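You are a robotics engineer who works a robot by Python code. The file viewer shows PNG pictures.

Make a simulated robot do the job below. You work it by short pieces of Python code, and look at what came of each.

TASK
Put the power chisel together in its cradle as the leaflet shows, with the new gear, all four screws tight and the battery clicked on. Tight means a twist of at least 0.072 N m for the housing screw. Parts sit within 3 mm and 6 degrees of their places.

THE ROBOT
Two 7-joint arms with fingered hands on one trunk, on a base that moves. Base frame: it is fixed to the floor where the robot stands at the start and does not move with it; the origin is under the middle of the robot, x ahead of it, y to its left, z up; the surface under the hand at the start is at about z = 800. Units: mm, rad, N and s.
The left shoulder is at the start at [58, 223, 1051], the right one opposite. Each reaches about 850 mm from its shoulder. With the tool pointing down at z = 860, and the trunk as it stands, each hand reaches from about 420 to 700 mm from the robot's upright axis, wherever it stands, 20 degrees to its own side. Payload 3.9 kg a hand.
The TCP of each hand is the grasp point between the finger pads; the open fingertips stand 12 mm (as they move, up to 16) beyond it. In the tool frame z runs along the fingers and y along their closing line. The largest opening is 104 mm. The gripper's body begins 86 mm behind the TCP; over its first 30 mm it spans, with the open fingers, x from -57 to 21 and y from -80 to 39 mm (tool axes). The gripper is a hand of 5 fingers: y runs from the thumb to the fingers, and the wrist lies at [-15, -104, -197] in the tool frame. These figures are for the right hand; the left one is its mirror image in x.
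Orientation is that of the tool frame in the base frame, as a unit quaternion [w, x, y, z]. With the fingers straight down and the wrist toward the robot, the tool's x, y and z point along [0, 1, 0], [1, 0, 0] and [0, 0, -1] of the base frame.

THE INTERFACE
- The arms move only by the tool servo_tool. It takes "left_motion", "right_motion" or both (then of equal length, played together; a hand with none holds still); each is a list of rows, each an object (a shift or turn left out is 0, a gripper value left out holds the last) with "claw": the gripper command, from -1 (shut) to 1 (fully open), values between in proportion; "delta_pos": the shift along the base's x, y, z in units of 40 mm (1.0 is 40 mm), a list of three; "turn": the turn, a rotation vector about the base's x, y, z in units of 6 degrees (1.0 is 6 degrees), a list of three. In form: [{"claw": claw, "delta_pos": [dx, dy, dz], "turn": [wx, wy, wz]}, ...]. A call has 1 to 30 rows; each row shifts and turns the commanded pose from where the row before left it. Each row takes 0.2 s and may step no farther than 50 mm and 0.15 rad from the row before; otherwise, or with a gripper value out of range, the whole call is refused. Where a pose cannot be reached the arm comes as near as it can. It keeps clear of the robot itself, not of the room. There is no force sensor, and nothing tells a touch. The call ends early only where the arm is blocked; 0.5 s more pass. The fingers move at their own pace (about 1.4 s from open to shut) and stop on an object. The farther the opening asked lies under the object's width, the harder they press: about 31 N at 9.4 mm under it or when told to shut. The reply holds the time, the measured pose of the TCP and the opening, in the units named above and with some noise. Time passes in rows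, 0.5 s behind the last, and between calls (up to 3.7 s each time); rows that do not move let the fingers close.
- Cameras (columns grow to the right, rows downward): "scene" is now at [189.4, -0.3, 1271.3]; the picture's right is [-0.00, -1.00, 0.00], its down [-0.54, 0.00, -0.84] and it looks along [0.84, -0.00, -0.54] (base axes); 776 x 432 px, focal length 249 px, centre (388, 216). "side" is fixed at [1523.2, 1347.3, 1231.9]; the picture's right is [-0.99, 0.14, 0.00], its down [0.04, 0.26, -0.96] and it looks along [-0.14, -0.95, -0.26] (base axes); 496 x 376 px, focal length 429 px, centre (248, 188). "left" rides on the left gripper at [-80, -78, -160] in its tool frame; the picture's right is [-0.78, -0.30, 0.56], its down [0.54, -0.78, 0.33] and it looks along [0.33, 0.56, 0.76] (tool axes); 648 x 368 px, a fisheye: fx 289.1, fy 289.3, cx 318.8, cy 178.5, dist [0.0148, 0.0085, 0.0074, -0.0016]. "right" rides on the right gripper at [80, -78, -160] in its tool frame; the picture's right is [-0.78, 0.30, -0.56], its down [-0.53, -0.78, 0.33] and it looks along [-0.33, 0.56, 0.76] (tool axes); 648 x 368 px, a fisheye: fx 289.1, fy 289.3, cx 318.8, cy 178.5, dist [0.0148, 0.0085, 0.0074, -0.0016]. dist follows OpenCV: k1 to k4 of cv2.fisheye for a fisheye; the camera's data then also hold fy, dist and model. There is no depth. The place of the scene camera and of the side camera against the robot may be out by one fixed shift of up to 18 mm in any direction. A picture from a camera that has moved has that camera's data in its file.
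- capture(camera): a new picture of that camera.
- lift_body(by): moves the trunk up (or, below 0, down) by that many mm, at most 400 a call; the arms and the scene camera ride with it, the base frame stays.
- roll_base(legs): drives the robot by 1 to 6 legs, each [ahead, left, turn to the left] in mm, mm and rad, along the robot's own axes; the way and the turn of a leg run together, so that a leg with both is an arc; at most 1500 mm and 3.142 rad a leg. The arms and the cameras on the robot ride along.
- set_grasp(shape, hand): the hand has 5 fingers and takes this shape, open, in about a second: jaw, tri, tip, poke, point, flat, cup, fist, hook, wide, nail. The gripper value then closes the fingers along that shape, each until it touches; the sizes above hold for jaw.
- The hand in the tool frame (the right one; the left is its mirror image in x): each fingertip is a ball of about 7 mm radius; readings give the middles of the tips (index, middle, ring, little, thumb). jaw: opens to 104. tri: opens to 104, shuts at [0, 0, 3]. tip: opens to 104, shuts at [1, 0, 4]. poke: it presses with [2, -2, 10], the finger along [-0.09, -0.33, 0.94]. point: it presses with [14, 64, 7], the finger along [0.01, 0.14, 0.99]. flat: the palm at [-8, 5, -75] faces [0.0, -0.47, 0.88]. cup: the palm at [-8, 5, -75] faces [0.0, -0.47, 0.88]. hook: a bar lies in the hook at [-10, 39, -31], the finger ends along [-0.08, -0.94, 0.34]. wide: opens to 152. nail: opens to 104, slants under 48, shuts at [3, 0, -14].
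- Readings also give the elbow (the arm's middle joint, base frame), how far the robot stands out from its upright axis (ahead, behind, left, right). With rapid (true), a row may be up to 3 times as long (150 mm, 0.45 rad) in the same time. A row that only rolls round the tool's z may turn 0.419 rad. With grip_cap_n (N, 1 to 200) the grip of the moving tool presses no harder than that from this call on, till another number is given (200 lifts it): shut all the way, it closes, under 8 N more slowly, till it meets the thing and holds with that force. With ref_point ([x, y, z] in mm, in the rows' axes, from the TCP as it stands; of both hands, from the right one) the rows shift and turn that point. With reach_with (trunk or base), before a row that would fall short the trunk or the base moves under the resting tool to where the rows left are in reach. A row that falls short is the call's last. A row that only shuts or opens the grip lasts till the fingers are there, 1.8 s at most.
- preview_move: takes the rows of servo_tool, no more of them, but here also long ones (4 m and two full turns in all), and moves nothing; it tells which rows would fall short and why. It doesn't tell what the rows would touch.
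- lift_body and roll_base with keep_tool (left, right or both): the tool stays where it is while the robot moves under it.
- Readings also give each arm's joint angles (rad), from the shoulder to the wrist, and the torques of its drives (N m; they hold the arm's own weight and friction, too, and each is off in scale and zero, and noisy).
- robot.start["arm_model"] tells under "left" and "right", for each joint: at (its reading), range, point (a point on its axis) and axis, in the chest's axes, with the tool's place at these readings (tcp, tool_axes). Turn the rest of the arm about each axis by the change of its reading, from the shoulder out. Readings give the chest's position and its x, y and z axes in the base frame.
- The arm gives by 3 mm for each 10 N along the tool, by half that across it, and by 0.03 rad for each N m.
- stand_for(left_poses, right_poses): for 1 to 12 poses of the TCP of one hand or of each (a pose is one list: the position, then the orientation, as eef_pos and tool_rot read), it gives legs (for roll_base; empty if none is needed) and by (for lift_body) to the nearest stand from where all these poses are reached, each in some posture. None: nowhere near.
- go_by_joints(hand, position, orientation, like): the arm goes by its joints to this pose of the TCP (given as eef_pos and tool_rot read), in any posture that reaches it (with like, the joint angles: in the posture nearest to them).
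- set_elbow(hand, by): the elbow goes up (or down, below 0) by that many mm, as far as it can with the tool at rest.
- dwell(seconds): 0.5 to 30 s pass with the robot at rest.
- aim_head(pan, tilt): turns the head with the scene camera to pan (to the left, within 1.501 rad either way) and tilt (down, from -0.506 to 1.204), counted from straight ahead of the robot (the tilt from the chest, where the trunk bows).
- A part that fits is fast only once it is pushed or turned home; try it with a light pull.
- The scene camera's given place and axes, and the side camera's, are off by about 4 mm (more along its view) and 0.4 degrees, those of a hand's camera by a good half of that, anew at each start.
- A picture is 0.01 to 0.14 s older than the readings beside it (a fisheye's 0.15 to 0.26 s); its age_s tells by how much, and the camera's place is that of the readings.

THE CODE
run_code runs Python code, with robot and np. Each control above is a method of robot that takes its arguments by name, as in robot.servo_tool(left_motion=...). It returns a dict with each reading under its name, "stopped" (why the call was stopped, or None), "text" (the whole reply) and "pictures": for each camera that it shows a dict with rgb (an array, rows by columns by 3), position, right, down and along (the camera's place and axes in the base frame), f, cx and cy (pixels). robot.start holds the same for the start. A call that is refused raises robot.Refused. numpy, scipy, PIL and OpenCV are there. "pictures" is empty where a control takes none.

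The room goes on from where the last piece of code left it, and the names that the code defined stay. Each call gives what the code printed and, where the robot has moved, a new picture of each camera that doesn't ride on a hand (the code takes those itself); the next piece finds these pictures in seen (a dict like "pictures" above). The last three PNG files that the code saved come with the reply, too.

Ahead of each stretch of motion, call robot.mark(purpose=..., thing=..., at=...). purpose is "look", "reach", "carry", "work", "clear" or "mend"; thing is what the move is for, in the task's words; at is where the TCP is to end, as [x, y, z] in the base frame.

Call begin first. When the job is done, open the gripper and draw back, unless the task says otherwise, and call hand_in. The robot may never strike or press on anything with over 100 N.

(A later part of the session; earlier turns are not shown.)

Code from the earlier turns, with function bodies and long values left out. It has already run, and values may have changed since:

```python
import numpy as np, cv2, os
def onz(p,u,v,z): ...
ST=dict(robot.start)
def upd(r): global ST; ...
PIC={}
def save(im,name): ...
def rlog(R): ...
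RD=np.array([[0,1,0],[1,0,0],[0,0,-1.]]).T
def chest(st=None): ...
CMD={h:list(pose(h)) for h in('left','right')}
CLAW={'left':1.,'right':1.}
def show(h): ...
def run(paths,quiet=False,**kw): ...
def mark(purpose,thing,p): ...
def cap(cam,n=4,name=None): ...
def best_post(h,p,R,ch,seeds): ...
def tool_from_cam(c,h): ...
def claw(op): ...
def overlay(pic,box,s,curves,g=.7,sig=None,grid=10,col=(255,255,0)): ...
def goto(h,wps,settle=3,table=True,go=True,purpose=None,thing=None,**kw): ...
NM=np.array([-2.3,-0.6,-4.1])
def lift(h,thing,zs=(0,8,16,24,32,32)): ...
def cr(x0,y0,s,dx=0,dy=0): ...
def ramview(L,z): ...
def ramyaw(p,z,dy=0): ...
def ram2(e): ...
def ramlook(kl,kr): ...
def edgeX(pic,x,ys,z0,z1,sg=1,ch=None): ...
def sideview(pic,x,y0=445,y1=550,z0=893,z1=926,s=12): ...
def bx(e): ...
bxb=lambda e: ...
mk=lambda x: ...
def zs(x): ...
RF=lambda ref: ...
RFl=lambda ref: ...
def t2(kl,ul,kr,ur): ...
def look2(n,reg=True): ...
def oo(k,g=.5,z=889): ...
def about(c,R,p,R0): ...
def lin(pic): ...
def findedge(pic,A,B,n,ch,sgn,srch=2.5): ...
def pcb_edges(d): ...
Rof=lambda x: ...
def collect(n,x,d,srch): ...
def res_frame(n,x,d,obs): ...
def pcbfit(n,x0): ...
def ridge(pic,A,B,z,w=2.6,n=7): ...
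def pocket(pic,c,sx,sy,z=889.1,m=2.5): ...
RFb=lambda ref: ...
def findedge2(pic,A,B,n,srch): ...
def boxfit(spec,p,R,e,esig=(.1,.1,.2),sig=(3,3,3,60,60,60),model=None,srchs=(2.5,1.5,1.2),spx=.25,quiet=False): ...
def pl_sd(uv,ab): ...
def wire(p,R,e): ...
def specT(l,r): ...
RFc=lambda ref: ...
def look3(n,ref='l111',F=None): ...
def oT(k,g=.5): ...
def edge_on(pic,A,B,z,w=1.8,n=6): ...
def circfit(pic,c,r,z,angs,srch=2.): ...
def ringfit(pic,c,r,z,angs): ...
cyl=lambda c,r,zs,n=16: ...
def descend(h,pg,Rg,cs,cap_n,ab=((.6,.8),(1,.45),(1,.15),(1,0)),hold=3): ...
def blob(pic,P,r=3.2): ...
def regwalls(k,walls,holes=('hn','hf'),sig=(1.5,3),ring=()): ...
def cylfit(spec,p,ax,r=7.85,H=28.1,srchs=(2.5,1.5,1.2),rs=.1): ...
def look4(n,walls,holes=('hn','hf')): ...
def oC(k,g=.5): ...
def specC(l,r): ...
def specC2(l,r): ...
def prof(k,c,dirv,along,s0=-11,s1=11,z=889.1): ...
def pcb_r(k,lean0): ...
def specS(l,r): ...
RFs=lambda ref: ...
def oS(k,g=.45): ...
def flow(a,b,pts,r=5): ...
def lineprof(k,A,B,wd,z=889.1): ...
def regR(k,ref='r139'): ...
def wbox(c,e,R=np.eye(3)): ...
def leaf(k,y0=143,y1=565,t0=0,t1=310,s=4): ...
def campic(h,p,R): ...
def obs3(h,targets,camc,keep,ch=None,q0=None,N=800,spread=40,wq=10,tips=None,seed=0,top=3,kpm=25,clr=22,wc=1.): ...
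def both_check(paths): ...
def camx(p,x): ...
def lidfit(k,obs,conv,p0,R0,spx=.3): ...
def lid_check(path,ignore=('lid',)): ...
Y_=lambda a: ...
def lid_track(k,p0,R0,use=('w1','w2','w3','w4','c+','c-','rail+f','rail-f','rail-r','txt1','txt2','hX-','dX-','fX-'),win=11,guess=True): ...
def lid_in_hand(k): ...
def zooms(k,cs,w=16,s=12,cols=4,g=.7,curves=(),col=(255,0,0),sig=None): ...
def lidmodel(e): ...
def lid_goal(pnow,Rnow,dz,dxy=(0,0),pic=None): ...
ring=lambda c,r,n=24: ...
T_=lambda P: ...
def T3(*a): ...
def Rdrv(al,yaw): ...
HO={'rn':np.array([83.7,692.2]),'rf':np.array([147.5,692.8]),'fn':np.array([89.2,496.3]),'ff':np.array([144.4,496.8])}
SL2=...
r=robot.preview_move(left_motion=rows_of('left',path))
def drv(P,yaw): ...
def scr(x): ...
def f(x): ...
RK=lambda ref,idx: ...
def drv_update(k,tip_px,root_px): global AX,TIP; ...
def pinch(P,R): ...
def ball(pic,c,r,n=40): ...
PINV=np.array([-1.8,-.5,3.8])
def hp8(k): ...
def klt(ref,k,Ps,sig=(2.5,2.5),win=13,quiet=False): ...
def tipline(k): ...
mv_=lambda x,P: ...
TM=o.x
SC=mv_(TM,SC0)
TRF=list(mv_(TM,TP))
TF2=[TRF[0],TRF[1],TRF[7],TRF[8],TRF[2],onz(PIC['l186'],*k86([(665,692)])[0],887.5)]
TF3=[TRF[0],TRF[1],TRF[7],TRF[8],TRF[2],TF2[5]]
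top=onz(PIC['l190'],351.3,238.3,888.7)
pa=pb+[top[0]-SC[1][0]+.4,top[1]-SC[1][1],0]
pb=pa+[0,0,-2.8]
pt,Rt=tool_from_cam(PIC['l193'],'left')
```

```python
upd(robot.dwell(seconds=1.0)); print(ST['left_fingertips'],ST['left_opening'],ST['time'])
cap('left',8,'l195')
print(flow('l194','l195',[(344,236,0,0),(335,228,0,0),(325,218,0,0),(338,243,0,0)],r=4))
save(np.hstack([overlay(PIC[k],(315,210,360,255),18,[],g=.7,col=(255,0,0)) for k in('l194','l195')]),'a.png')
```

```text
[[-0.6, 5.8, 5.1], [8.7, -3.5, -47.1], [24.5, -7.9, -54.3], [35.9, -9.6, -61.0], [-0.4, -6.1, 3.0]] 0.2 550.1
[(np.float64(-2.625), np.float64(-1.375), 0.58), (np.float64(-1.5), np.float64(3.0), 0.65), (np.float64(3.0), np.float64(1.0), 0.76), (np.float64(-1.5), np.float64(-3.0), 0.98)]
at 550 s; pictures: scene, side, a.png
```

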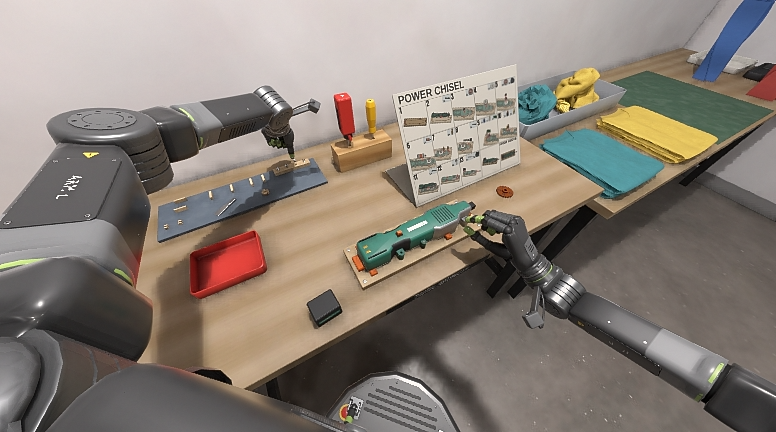

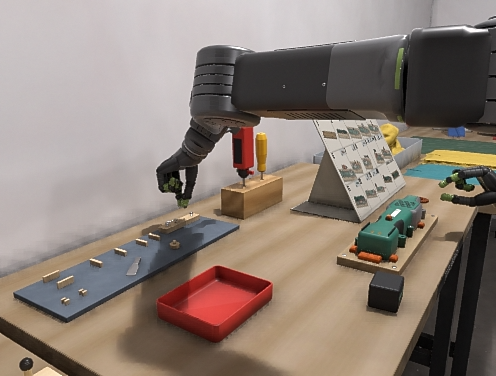

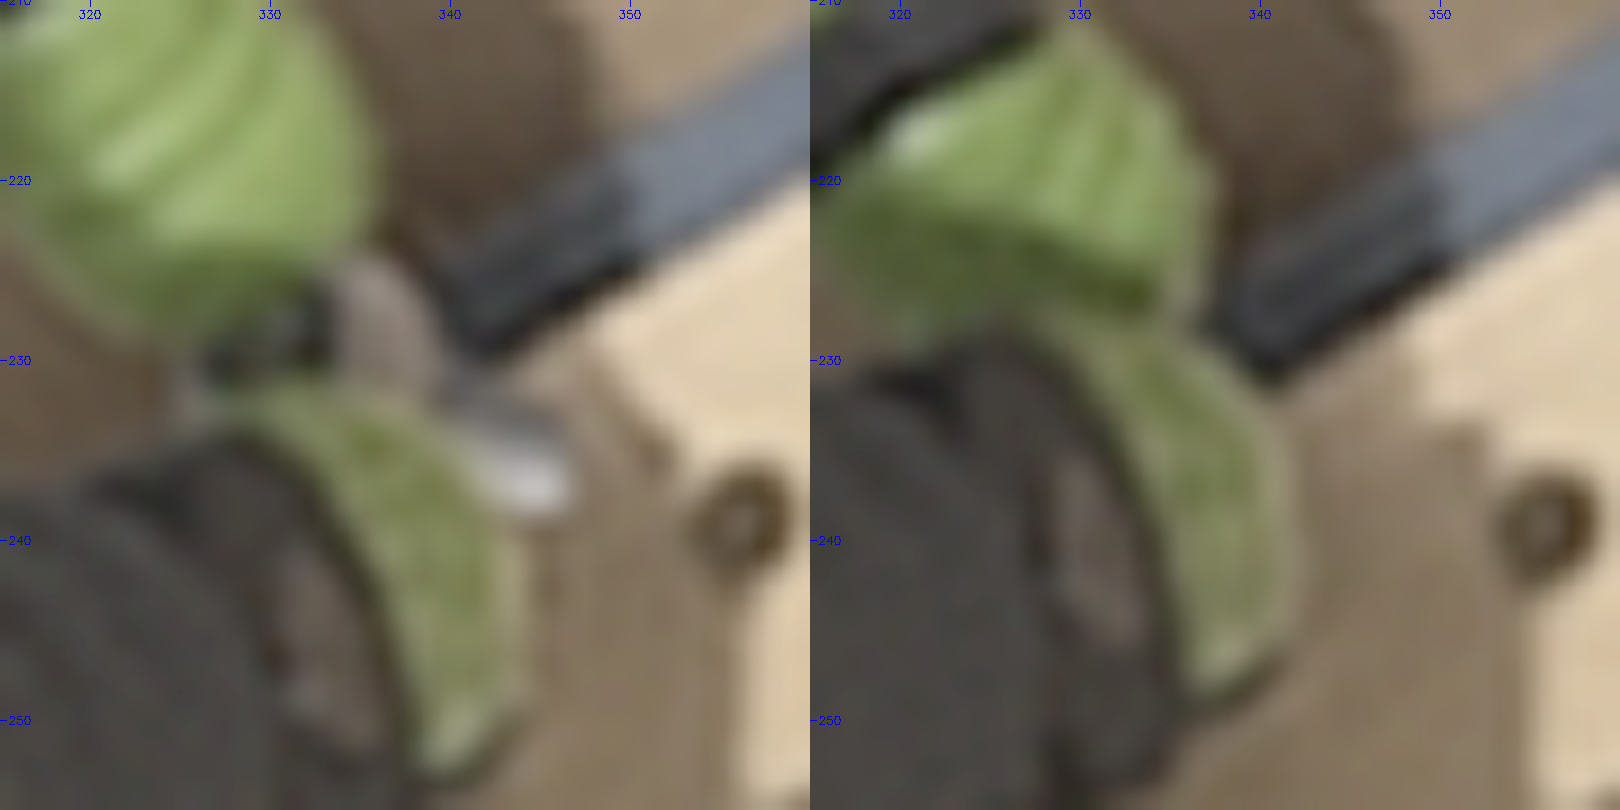

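```python
cap('left',8,'l196'); cap('side',8,'d27'); cap('scene',8,'s16'); cap('right',6,'r196'); print(ST['time'])
save(overlay(PIC['l196'],(0,0,648,368),2.8,[],g=.8,grid=50),'a.png')
save(overlay(PIC['d27'],(0,170,300,376),6,[],g=.8,grid=50),'b.png')
save(overlay(PIC['s16'],(140,110,420,310),6,[],g=.8,grid=50),'c.png')
```

```text
550.1
at 550 s; pictures: a.png, b.png, c.png
```

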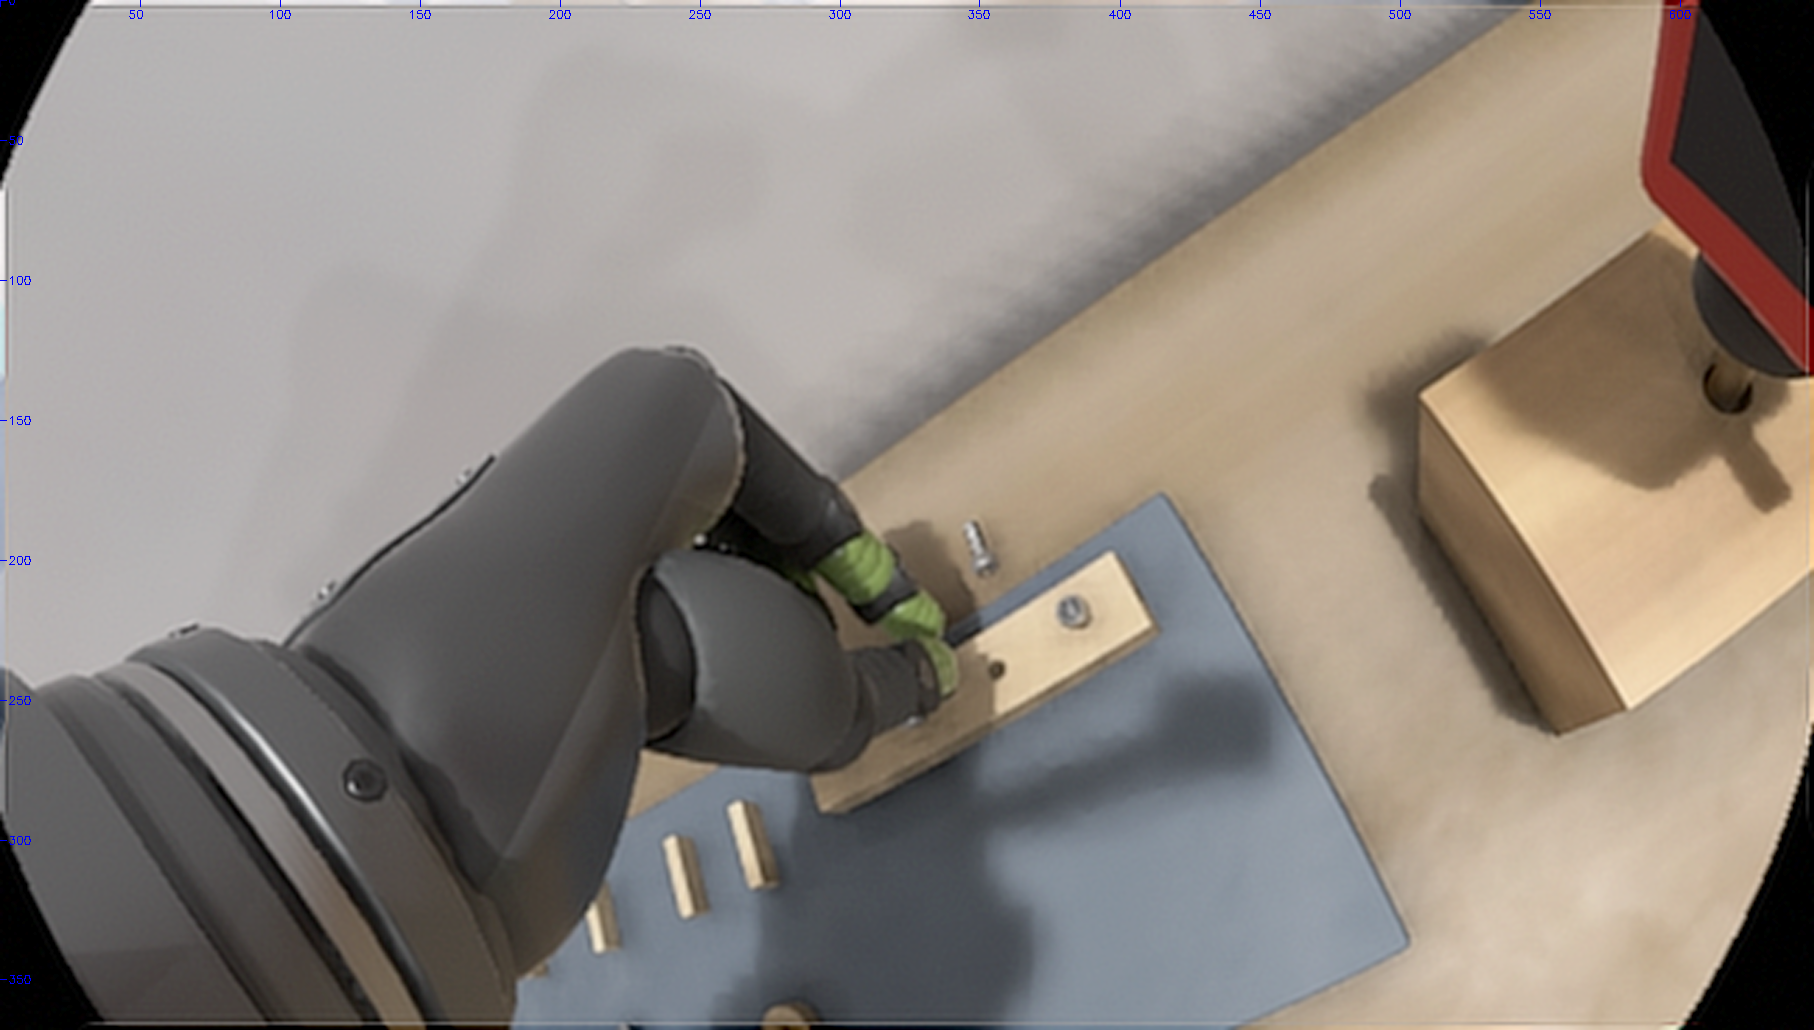

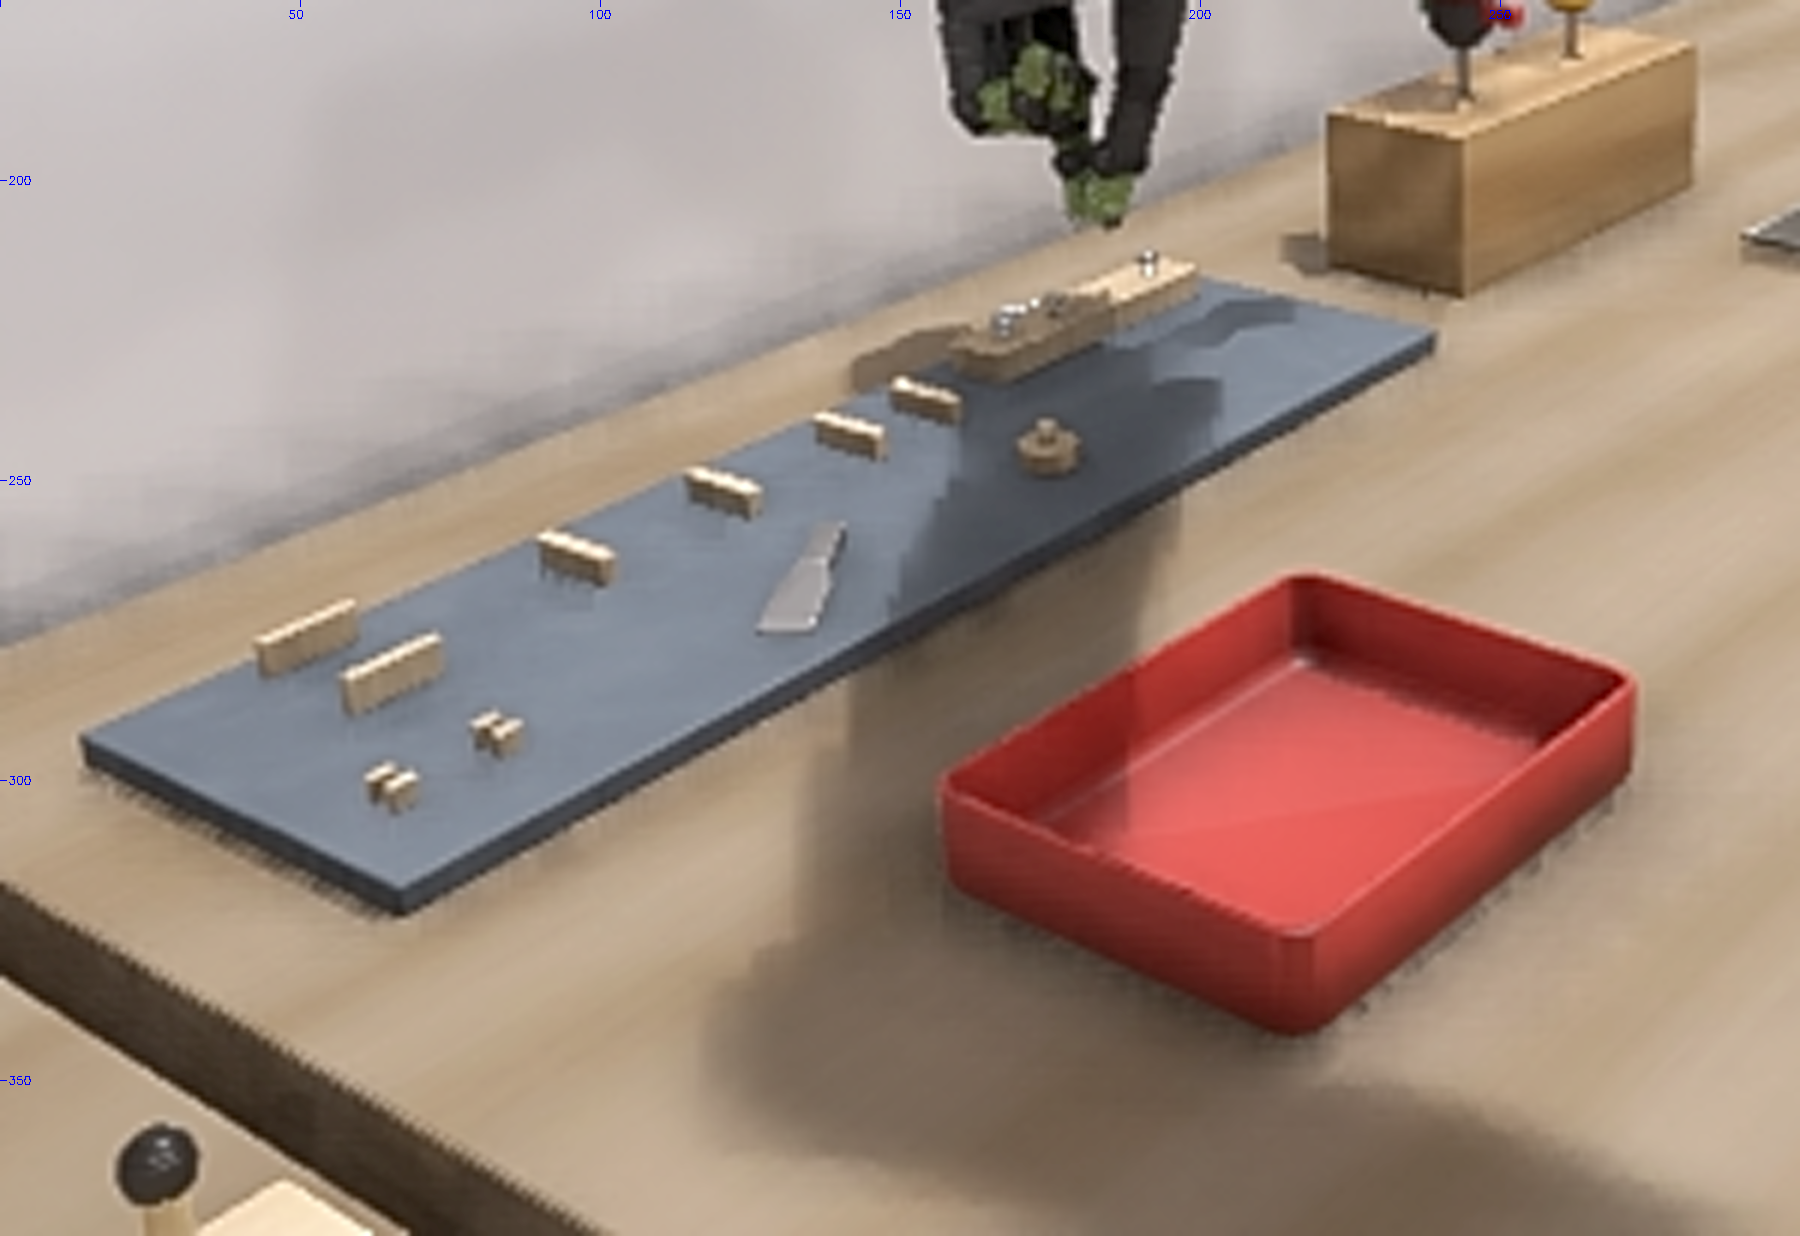

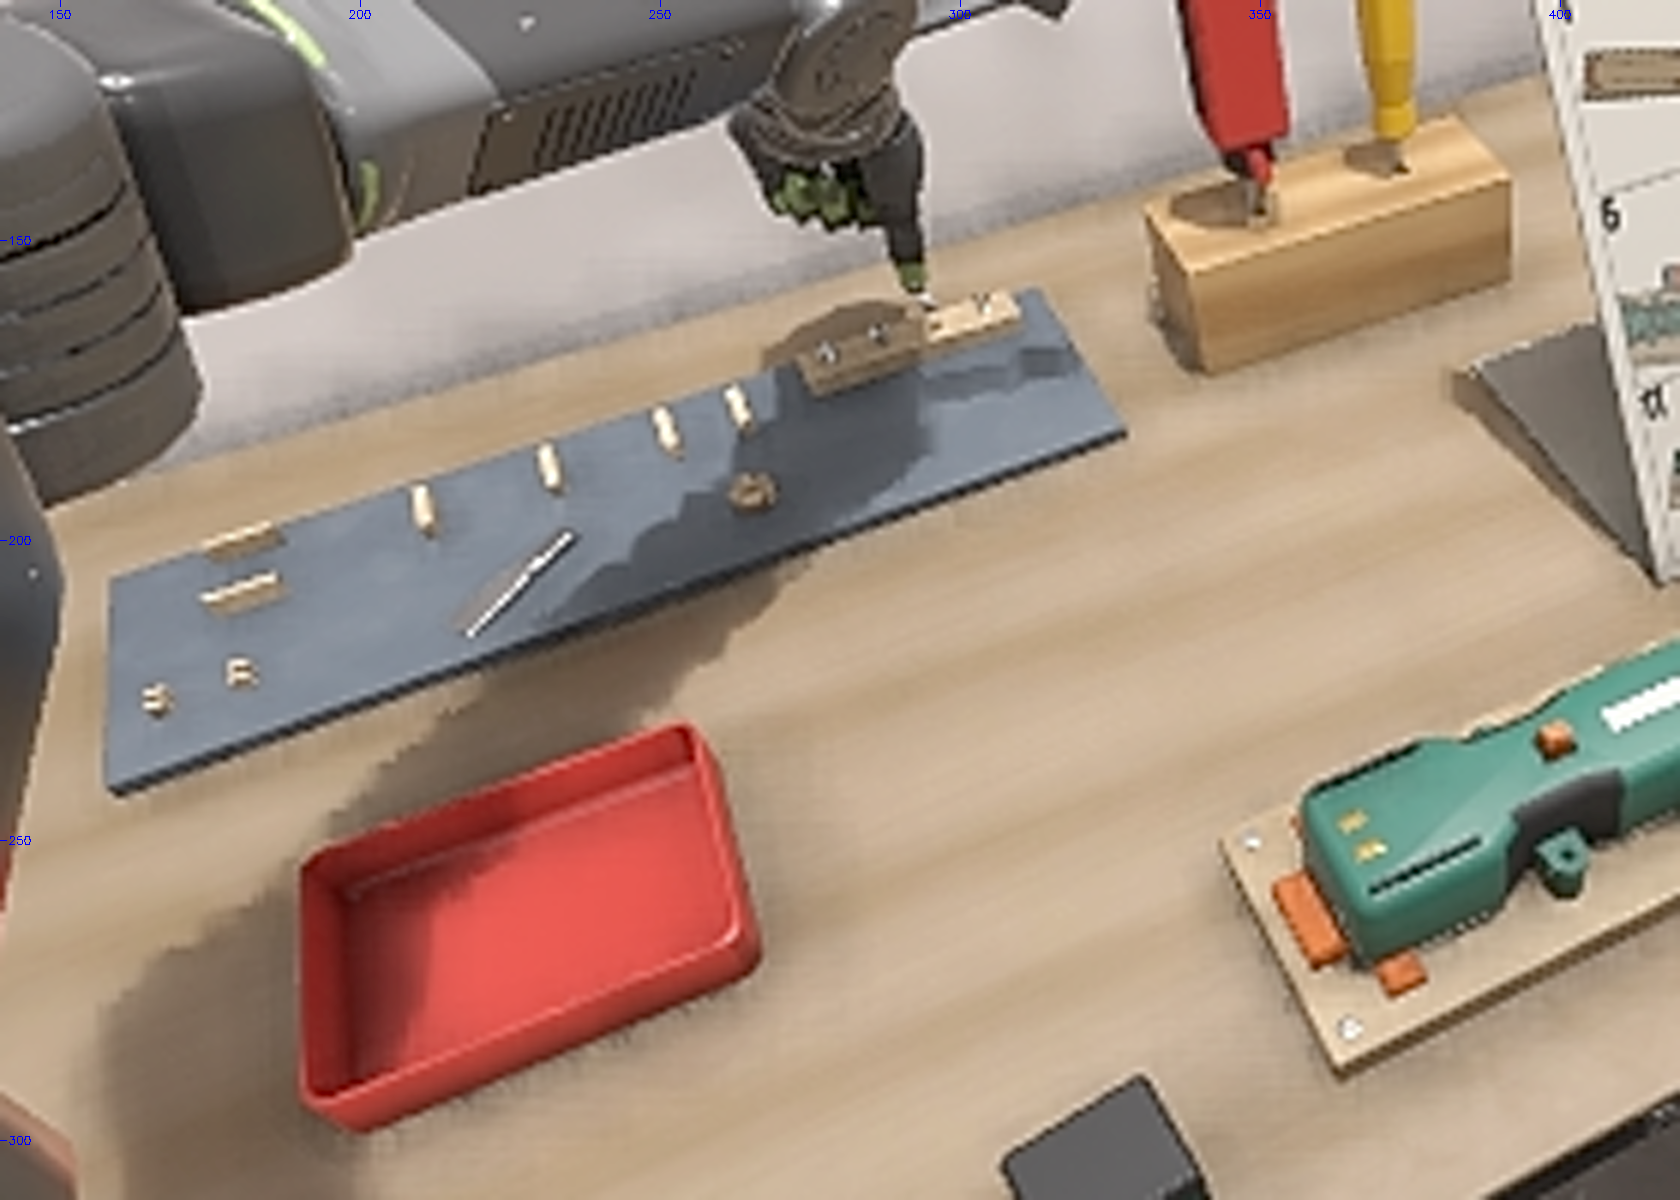

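```python
print(onz(PIC['l196'],*cr(0,0,2.8)([(987,567)])[0],864),onz(PIC['l196'],*cr(0,0,2.8)([(970,522)])[0],862))
ch=chest()
SL3=SL2+[np.radians(x) for x in([20,20,-30,110,0,-80,0],[60,10,-80,100,-30,-80,0],[0,40,0,120,-60,-90,-60])]
for nm in('rn','fn'):
    for al in(90,70,55):
        for y in(0,-15,15):
            s,q=best_post('left',[*HO[nm],912],Rdrv(al,y),ch,SL3)[:2]; print(nm,al,y,round(float(s)),None if q is None else np.degrees(q).round())
```

```text
[589.  815.8 864. ] [607.7 815.7 862. ]
rn 90 0 -99 None
rn 90 -15 -99 None
rn 90 15 -99 None
rn 70 0 -40 [  56.   22. -107.  122.  -24. -112.   25.]
rn 70 -15 -40 [ 39.  35. -91. 129. -36. -86.   8.]
rn 70 15 -40 [  34.   14.  -81.  113.  -42. -112.    6.]
rn 55 0 9 [  65.   25. -106.  128.   -5. -106.   38.]
rn 55 -15 9 [ 38.  37. -80. 133. -17. -83.   8.]
rn 55 15 9 [  97.   -0. -133.  120.   37. -105.   84.]
fn 90 0 -99 None
fn 90 -15 -99 None
fn 90 15 -99 None
fn 70 0 -40 [ 48.  -1. -80.  81. -28. -86.   9.]
fn 70 -15 -40 [ 46.   8. -79.  92. -26. -72.   3.]
fn 70 15 -40 [  85.  -20. -130.   66.   33.  -93.   52.]
fn 55 0 9 [ 48.   1. -72.  86. -15. -84.   8.]
fn 55 -15 9 [ 52.  10. -77.  95.  -7. -72.   5.]
fn 55 15 9 [  77.   -7. -106.   74.   20.  -93.   44.]
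at 550 s; pictures: none, as the robot has not moved
```

```python
import inspect
show('left'); show('right')
print(CMD, CLAW)
```

```text
left at [549.3 823.8 923.5] rot [ 0.3 -0.1  0. ] err [ 1.2  3.  -0.2] [0.31, -0.14, 0.0] open 0.2 q [  88.   49. -104.   54.   63.  -55.   66.] elbow [ 242. 1052. 1193.] t 550.1
right at [ 36.8 552.4 968.2] rot [ 19.8 -75.6  13.7] err [ 1.4  0.1 -2.2] [0.16, 0.09, -0.17] open 10.7 q [  45.   44.  -81.   89. -141.  -50. -155.] elbow [-437.  466. 1038.] t 550.1
{'left': [array([548.1, 820.9, 923.7]), array([[ 0.,  1.,  0.],
       [ 1.,  0.,  0.],
       [ 0.,  0., -1.]])], 'right': [array([ 35.4, 552.4, 970.4]), array([[-0.4,  0.2,  0.9],
       [ 0.9, -0. ,  0.4],
       [ 0.1,  1. , -0.2]])]} {'left': -1, 'right': -0.7692307692307692}
at 550 s; pictures: none, as the robot has not moved
```

```python
cap('left',6,'l197'); cap('scene',3,'s17'); cap('right',3,'r197')
save(overlay(PIC['l197'],(0,0,648,368),2,[],grid=50),'a.png')
save(overlay(PIC['s17'],(0,0,776,432),2,[],grid=50),'b.png')
save(overlay(PIC['r197'],(0,0,648,368),2,[],grid=50),'c.png')
```

```text
at 550 s; pictures: a.png, b.png, c.png
```

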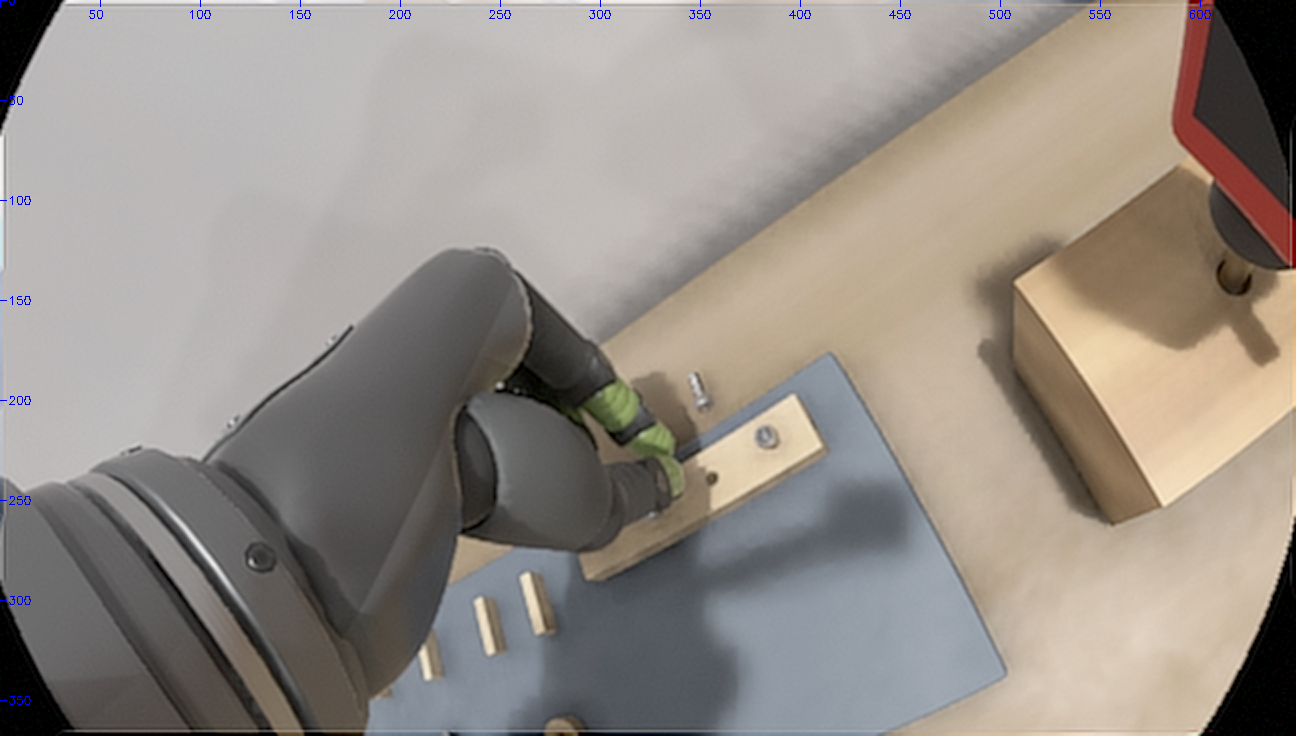

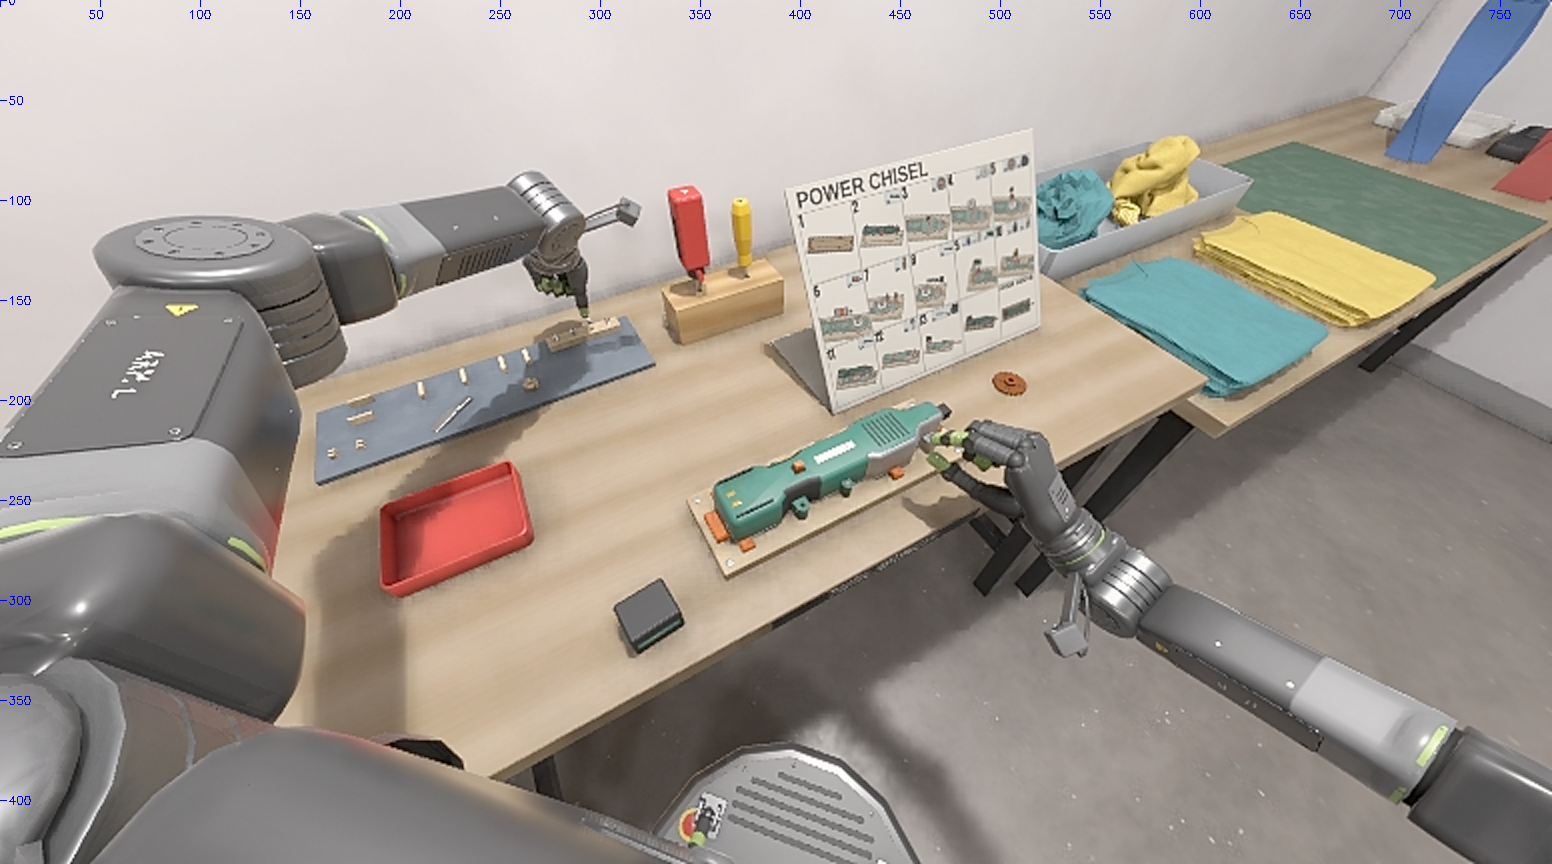

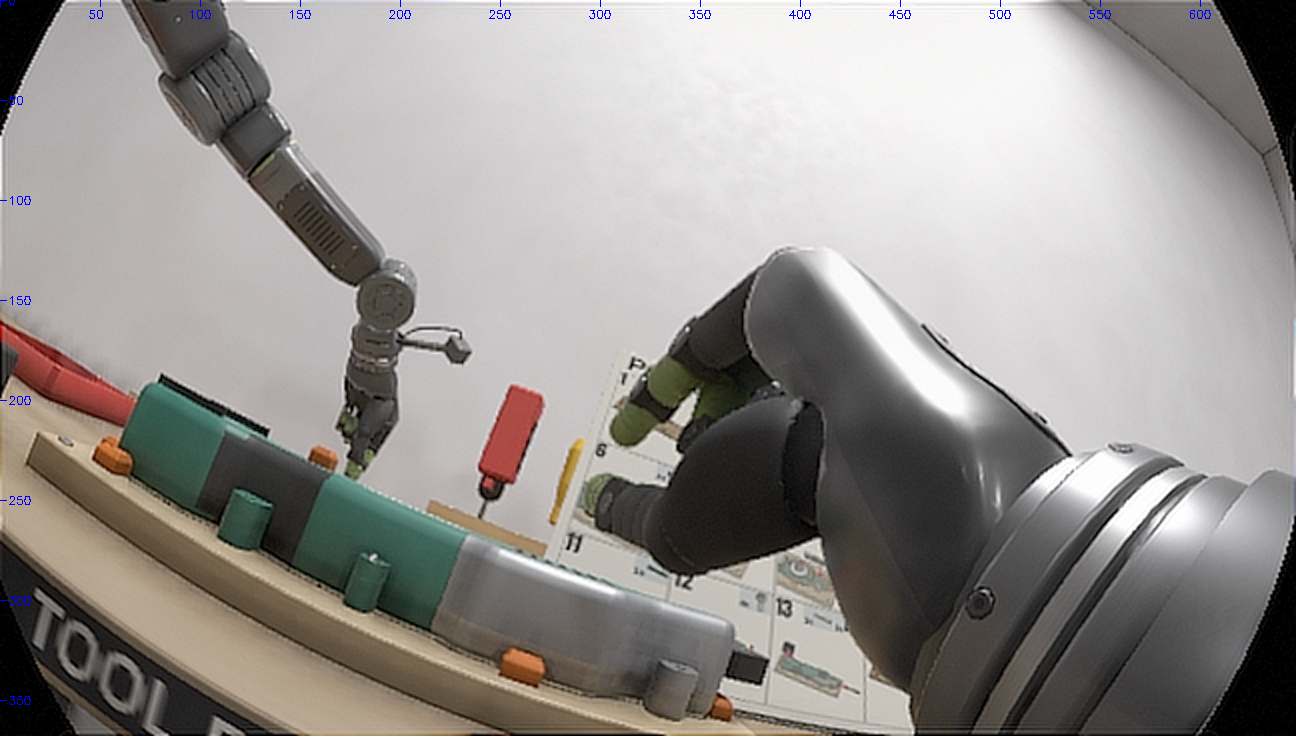

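```python
print(np.round(TRF,1)); print(np.round(TF3,1)); print(TM); print(np.round(SC,1))
for k in ('l186','l196','l197'):
    print(k, PIC[k]['position'].round(1))
im,conv=zooms('l197',[(383,218),(356,239),(349,196),(397,198)],w=16,s=14,cols=4,g=.8)
save(im,'a.png')
im,conv=zooms('l196',[(383,218),(356,239),(349,196),(397,198)],w=16,s=14,cols=4,g=.8)
save(im,'b.png')
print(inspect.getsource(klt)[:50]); print(ST['left_fingertips'])
```

```text
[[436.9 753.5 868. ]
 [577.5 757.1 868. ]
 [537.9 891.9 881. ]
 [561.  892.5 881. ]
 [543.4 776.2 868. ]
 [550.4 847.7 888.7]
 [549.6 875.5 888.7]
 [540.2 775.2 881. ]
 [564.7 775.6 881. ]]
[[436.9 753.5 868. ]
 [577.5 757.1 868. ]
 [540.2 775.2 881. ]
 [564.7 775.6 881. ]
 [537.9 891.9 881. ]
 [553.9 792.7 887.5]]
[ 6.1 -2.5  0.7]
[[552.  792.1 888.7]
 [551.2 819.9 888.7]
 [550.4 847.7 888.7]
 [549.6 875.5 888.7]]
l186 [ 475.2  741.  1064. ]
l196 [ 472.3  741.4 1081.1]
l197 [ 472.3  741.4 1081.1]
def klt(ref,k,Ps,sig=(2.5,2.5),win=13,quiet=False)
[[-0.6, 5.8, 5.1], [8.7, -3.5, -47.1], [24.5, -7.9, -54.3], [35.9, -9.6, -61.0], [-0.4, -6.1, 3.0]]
at 550 s; pictures: a.png, b.png
```

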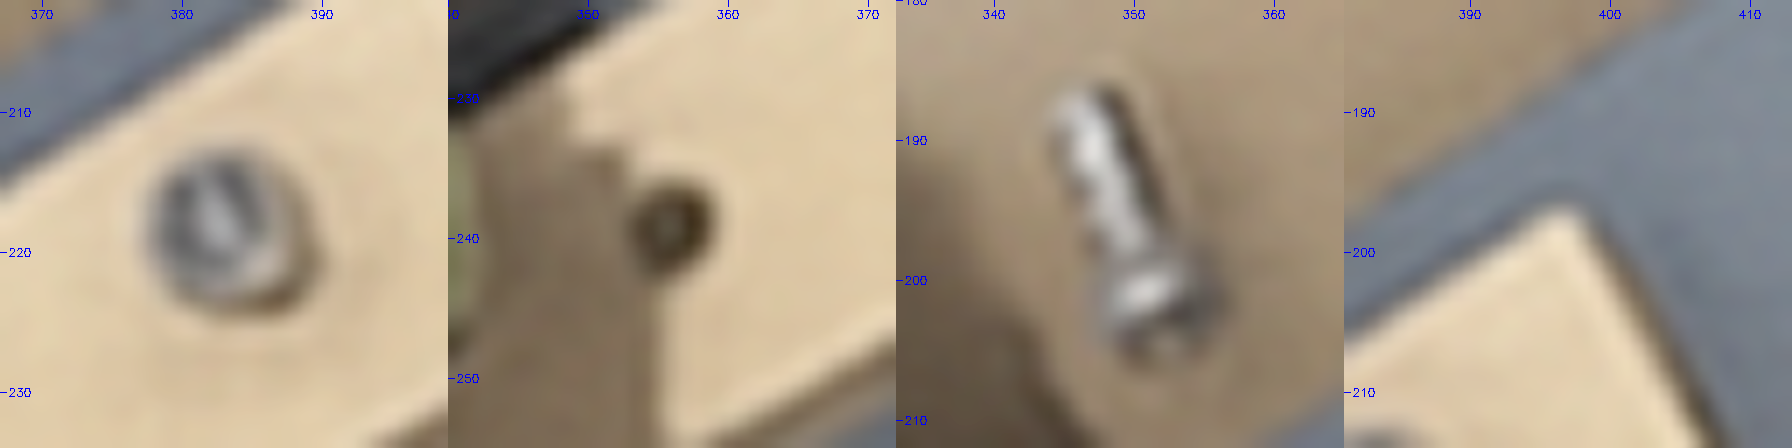

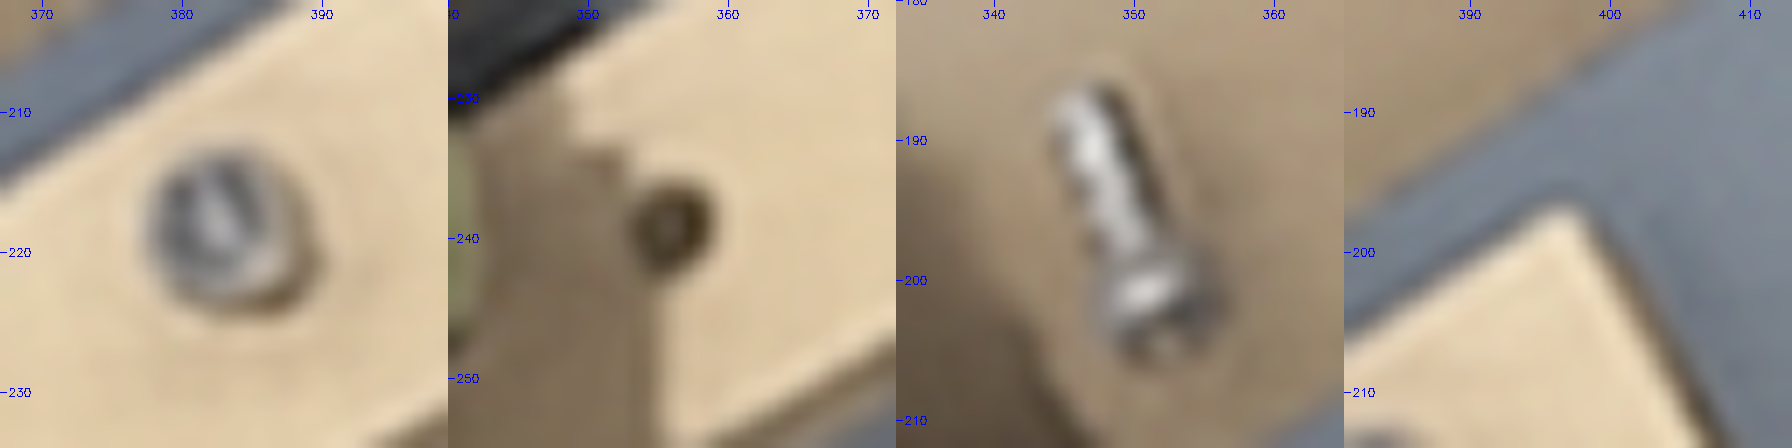

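```python
k='l197'
for uv,z in (((382.3,217.6),888.2),((355.9,239.2),881),((397.3,196.2),881),((351.8,204.5),864),((346.2,187.5),862)):
    print(onz(PIC[k],uv,z).round(1))
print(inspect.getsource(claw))
mark('reach','housing screw',[553,792,905])
r=upd(robot.set_grasp(shape='nail',hand='left')); CLAW['left']=1; print(r['text'][:300])
show('left')
goto('left',[([551.5,792.5,906],RD,claw(17),12)],settle=5,grip_cap_n=40)
print(ST['left_fingertips'])
cap('left',6,'l198')
save(overlay(PIC['l198'],(290,170,430,290),9,[]),'a.png')
```

```text
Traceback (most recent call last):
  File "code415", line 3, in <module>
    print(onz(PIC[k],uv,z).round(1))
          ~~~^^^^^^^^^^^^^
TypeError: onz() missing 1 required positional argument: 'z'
at 550 s; pictures: none, as the robot has not moved
```

```python
k='l197'
for uv,z in (((382.3,217.6),888.2),((355.9,239.2),881),((397.3,196.2),881),((351.8,204.5),864),((346.2,187.5),862)):
    print(onz(PIC[k],*uv,z).round(1))
mark('reach','housing screw',[553,792,905])
r=upd(robot.set_grasp(shape='nail',hand='left')); CLAW['left']=1; print(r['text'][:300])
show('left')
goto('left',[([551.5,792.5,906],RD,claw(17),6)],settle=5,grip_cap_n=40)
print(ST['left_fingertips'])
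cap('left',6,'l198')
save(overlay(PIC['l198'],(290,170,430,290),9,[]),'a.png')
```

```text
[551.9 790.8 888.2]
[550.4 819.2 881. ]
[563.6 774.8 881. ]
[587.6 817.1 864. ]
[606.9 816.3 862. ]
<lambda> (c, r, n=24)
time: 551.1
left_eef_pos: [1539.7, 390.9, 923.6]
left_tool_rot: [0.0, 0.914, 0.406, 0.003]
left_opening: 97.4
left_shape: nail
left_fingertips: [[-0.7, 57.4, 2.8], [8.3, -3.3, -46.2], [25.7, -7.2, -55.8], [36.4, -7.8, -62.1], [-0.5, -54.7, 3.1]]
left_joint angles: [1.531, 0.848, -1.822, 0.951, 1.103
left at [549.2 823.6 923.6] rot [ 0.3 -0.1  0. ] err [ 1.1  2.8 -0.1] [0.31, -0.14, 0.0] open 97.4 q [  88.   49. -104.   54.   63.  -55.   66.] elbow [ 242. 1052. 1193.] t 551.1
left 13 rows; ik err 0.0 q [  85.   42. -104.   45.   65.  -53.   64.] {'wall': (30.0, 1, 6), 'tools': (32.0, 25, 7), 'table': (35.0, 16, 7)}
left at [552.3 792.7 904.3] rot [ 0.3 -0.1 -0.1] err [ 0.8  0.2 -1.7] [0.31, -0.14, -0.1] open 16.7 q [  85.   42. -103.   46.   64.  -54.   65.] elbow [ 240. 1010. 1181.] t 554.0
[[-2.9, 15.2, -14.3], [9.3, -3.5, -47.5], [25.0, -7.0, -54.7], [36.4, -7.8, -62.1], [-3.0, -15.6, -14.3]]
at 554 s; pictures: scene, side, a.png
```

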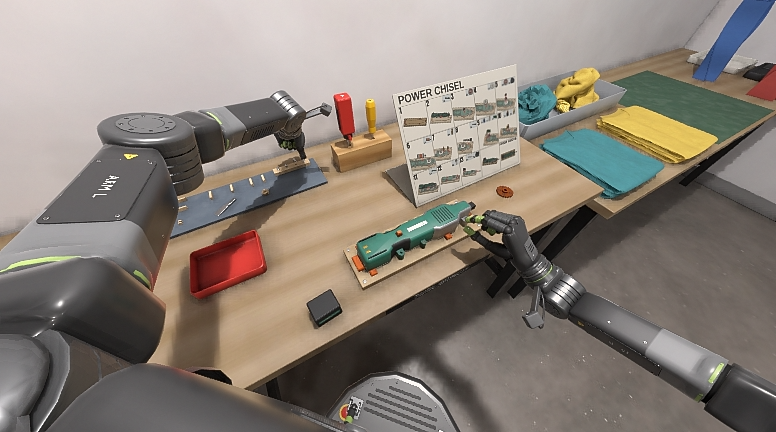

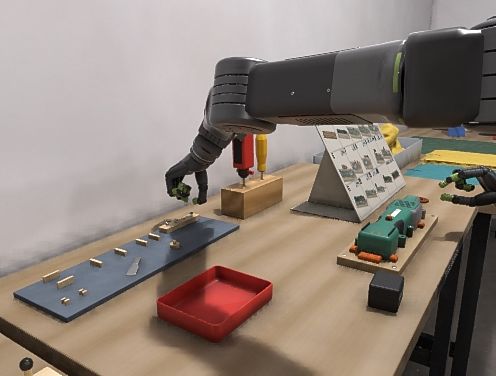

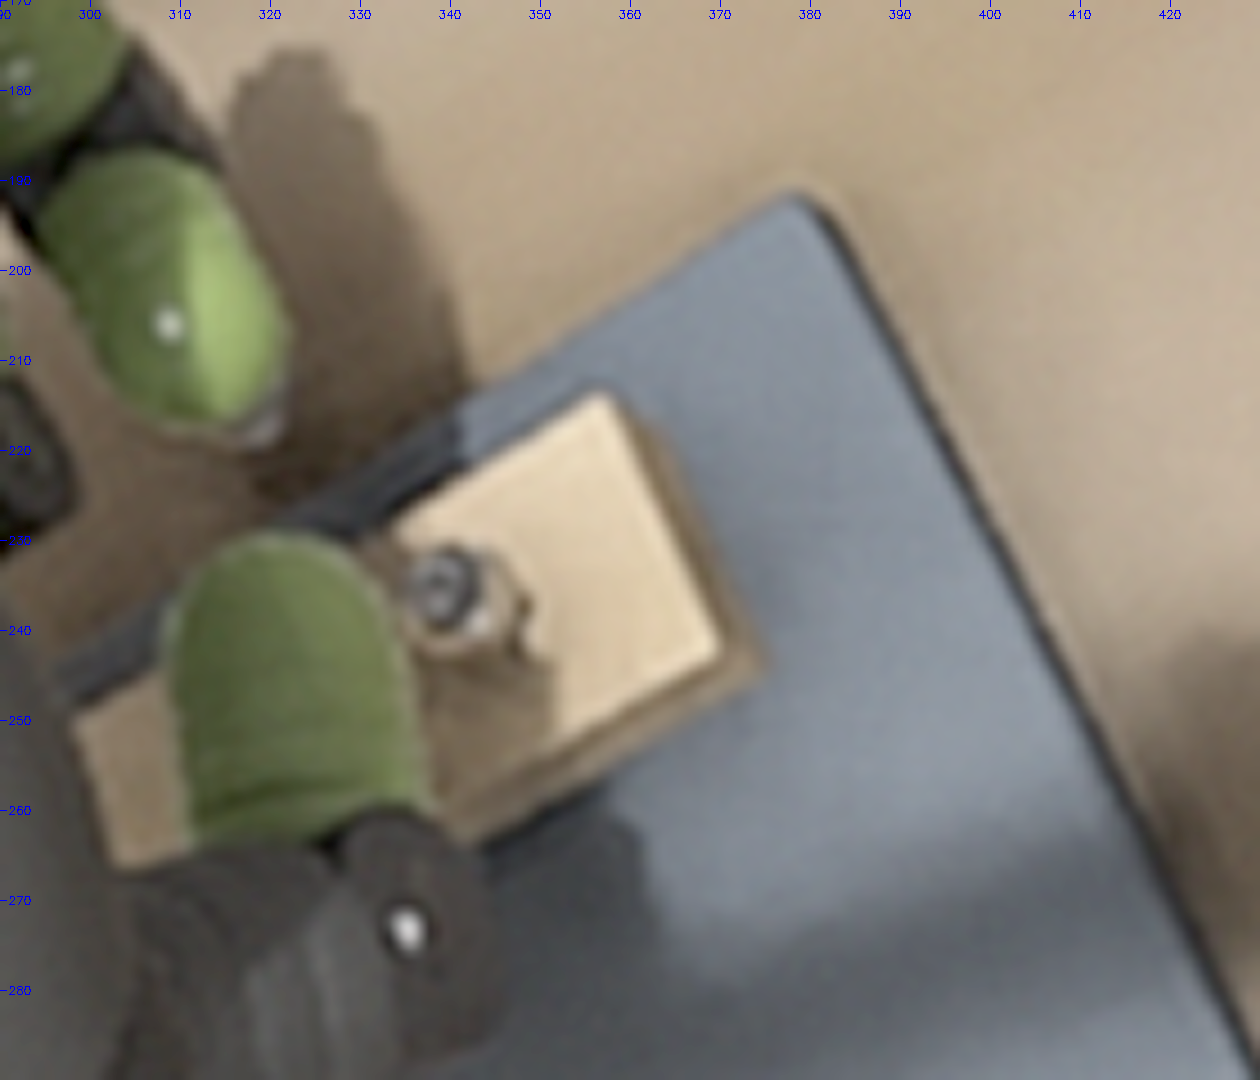

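```python
TF4=TF3[:5]
klt('l186','l197',TF4,sig=(2,1.2)); klt('l186','l198',TF4,sig=(2,1.2))
k='l198'; pt,Rt=tool_from_cam(PIC[k],'left'); print('tool',pt.round(1),np.degrees(rlog(Rt@RD.T)).round(2),'CMD',CMD['left'][0],'nail mid',(pt+Rt@NM).round(1))
print(onz(PIC['l197'],382.3,217.6,888.2).round(1),onz(PIC[k],339.7,235.6,888.2).round(1),onz(PIC['l197'],355.9,239.2,881).round(1))
ft=np.array(ST['left_fingertips'])
cur=[ring(np.array([553,791.5,888.2]),4),ring(np.array([552,792.1,881]),2.3),np.linspace(pt+Rt@(NM+[0,8.3,0]),pt+Rt@(NM+[0,-8.3,0]),30),ball(PIC[k],pt+Rt@(ft[0]+[0.6,-.5,0]),7),ball(PIC[k],pt+Rt@(ft[4]+[0.6,-.5,0]),7)]
save(overlay(PIC[k],(295,190,375,270),14,cur,col=(255,0,0)),'a.png')
```

```text
klt l197 4 of 5 med 0.05 [ 1.7  0.4 -0.7 -0.  -0.1  2.8] sd [0.3 0.3 0.3]
klt l198 4 of 5 med 0.07 [ 1.6  0.8  1.1  0.1  0.  -0.1] sd [0.3 0.3 0.3]
tool [554.7 794.1 906.5] [ 0.5 -0.1 -0.1] CMD [551.5 792.5 906. ] nail mid [554.1 791.8 910.6]
[553.2 791.2 888.2] [553.6 792.1 888.2] [551.7 819.6 881. ]
at 554 s; pictures: a.png
```

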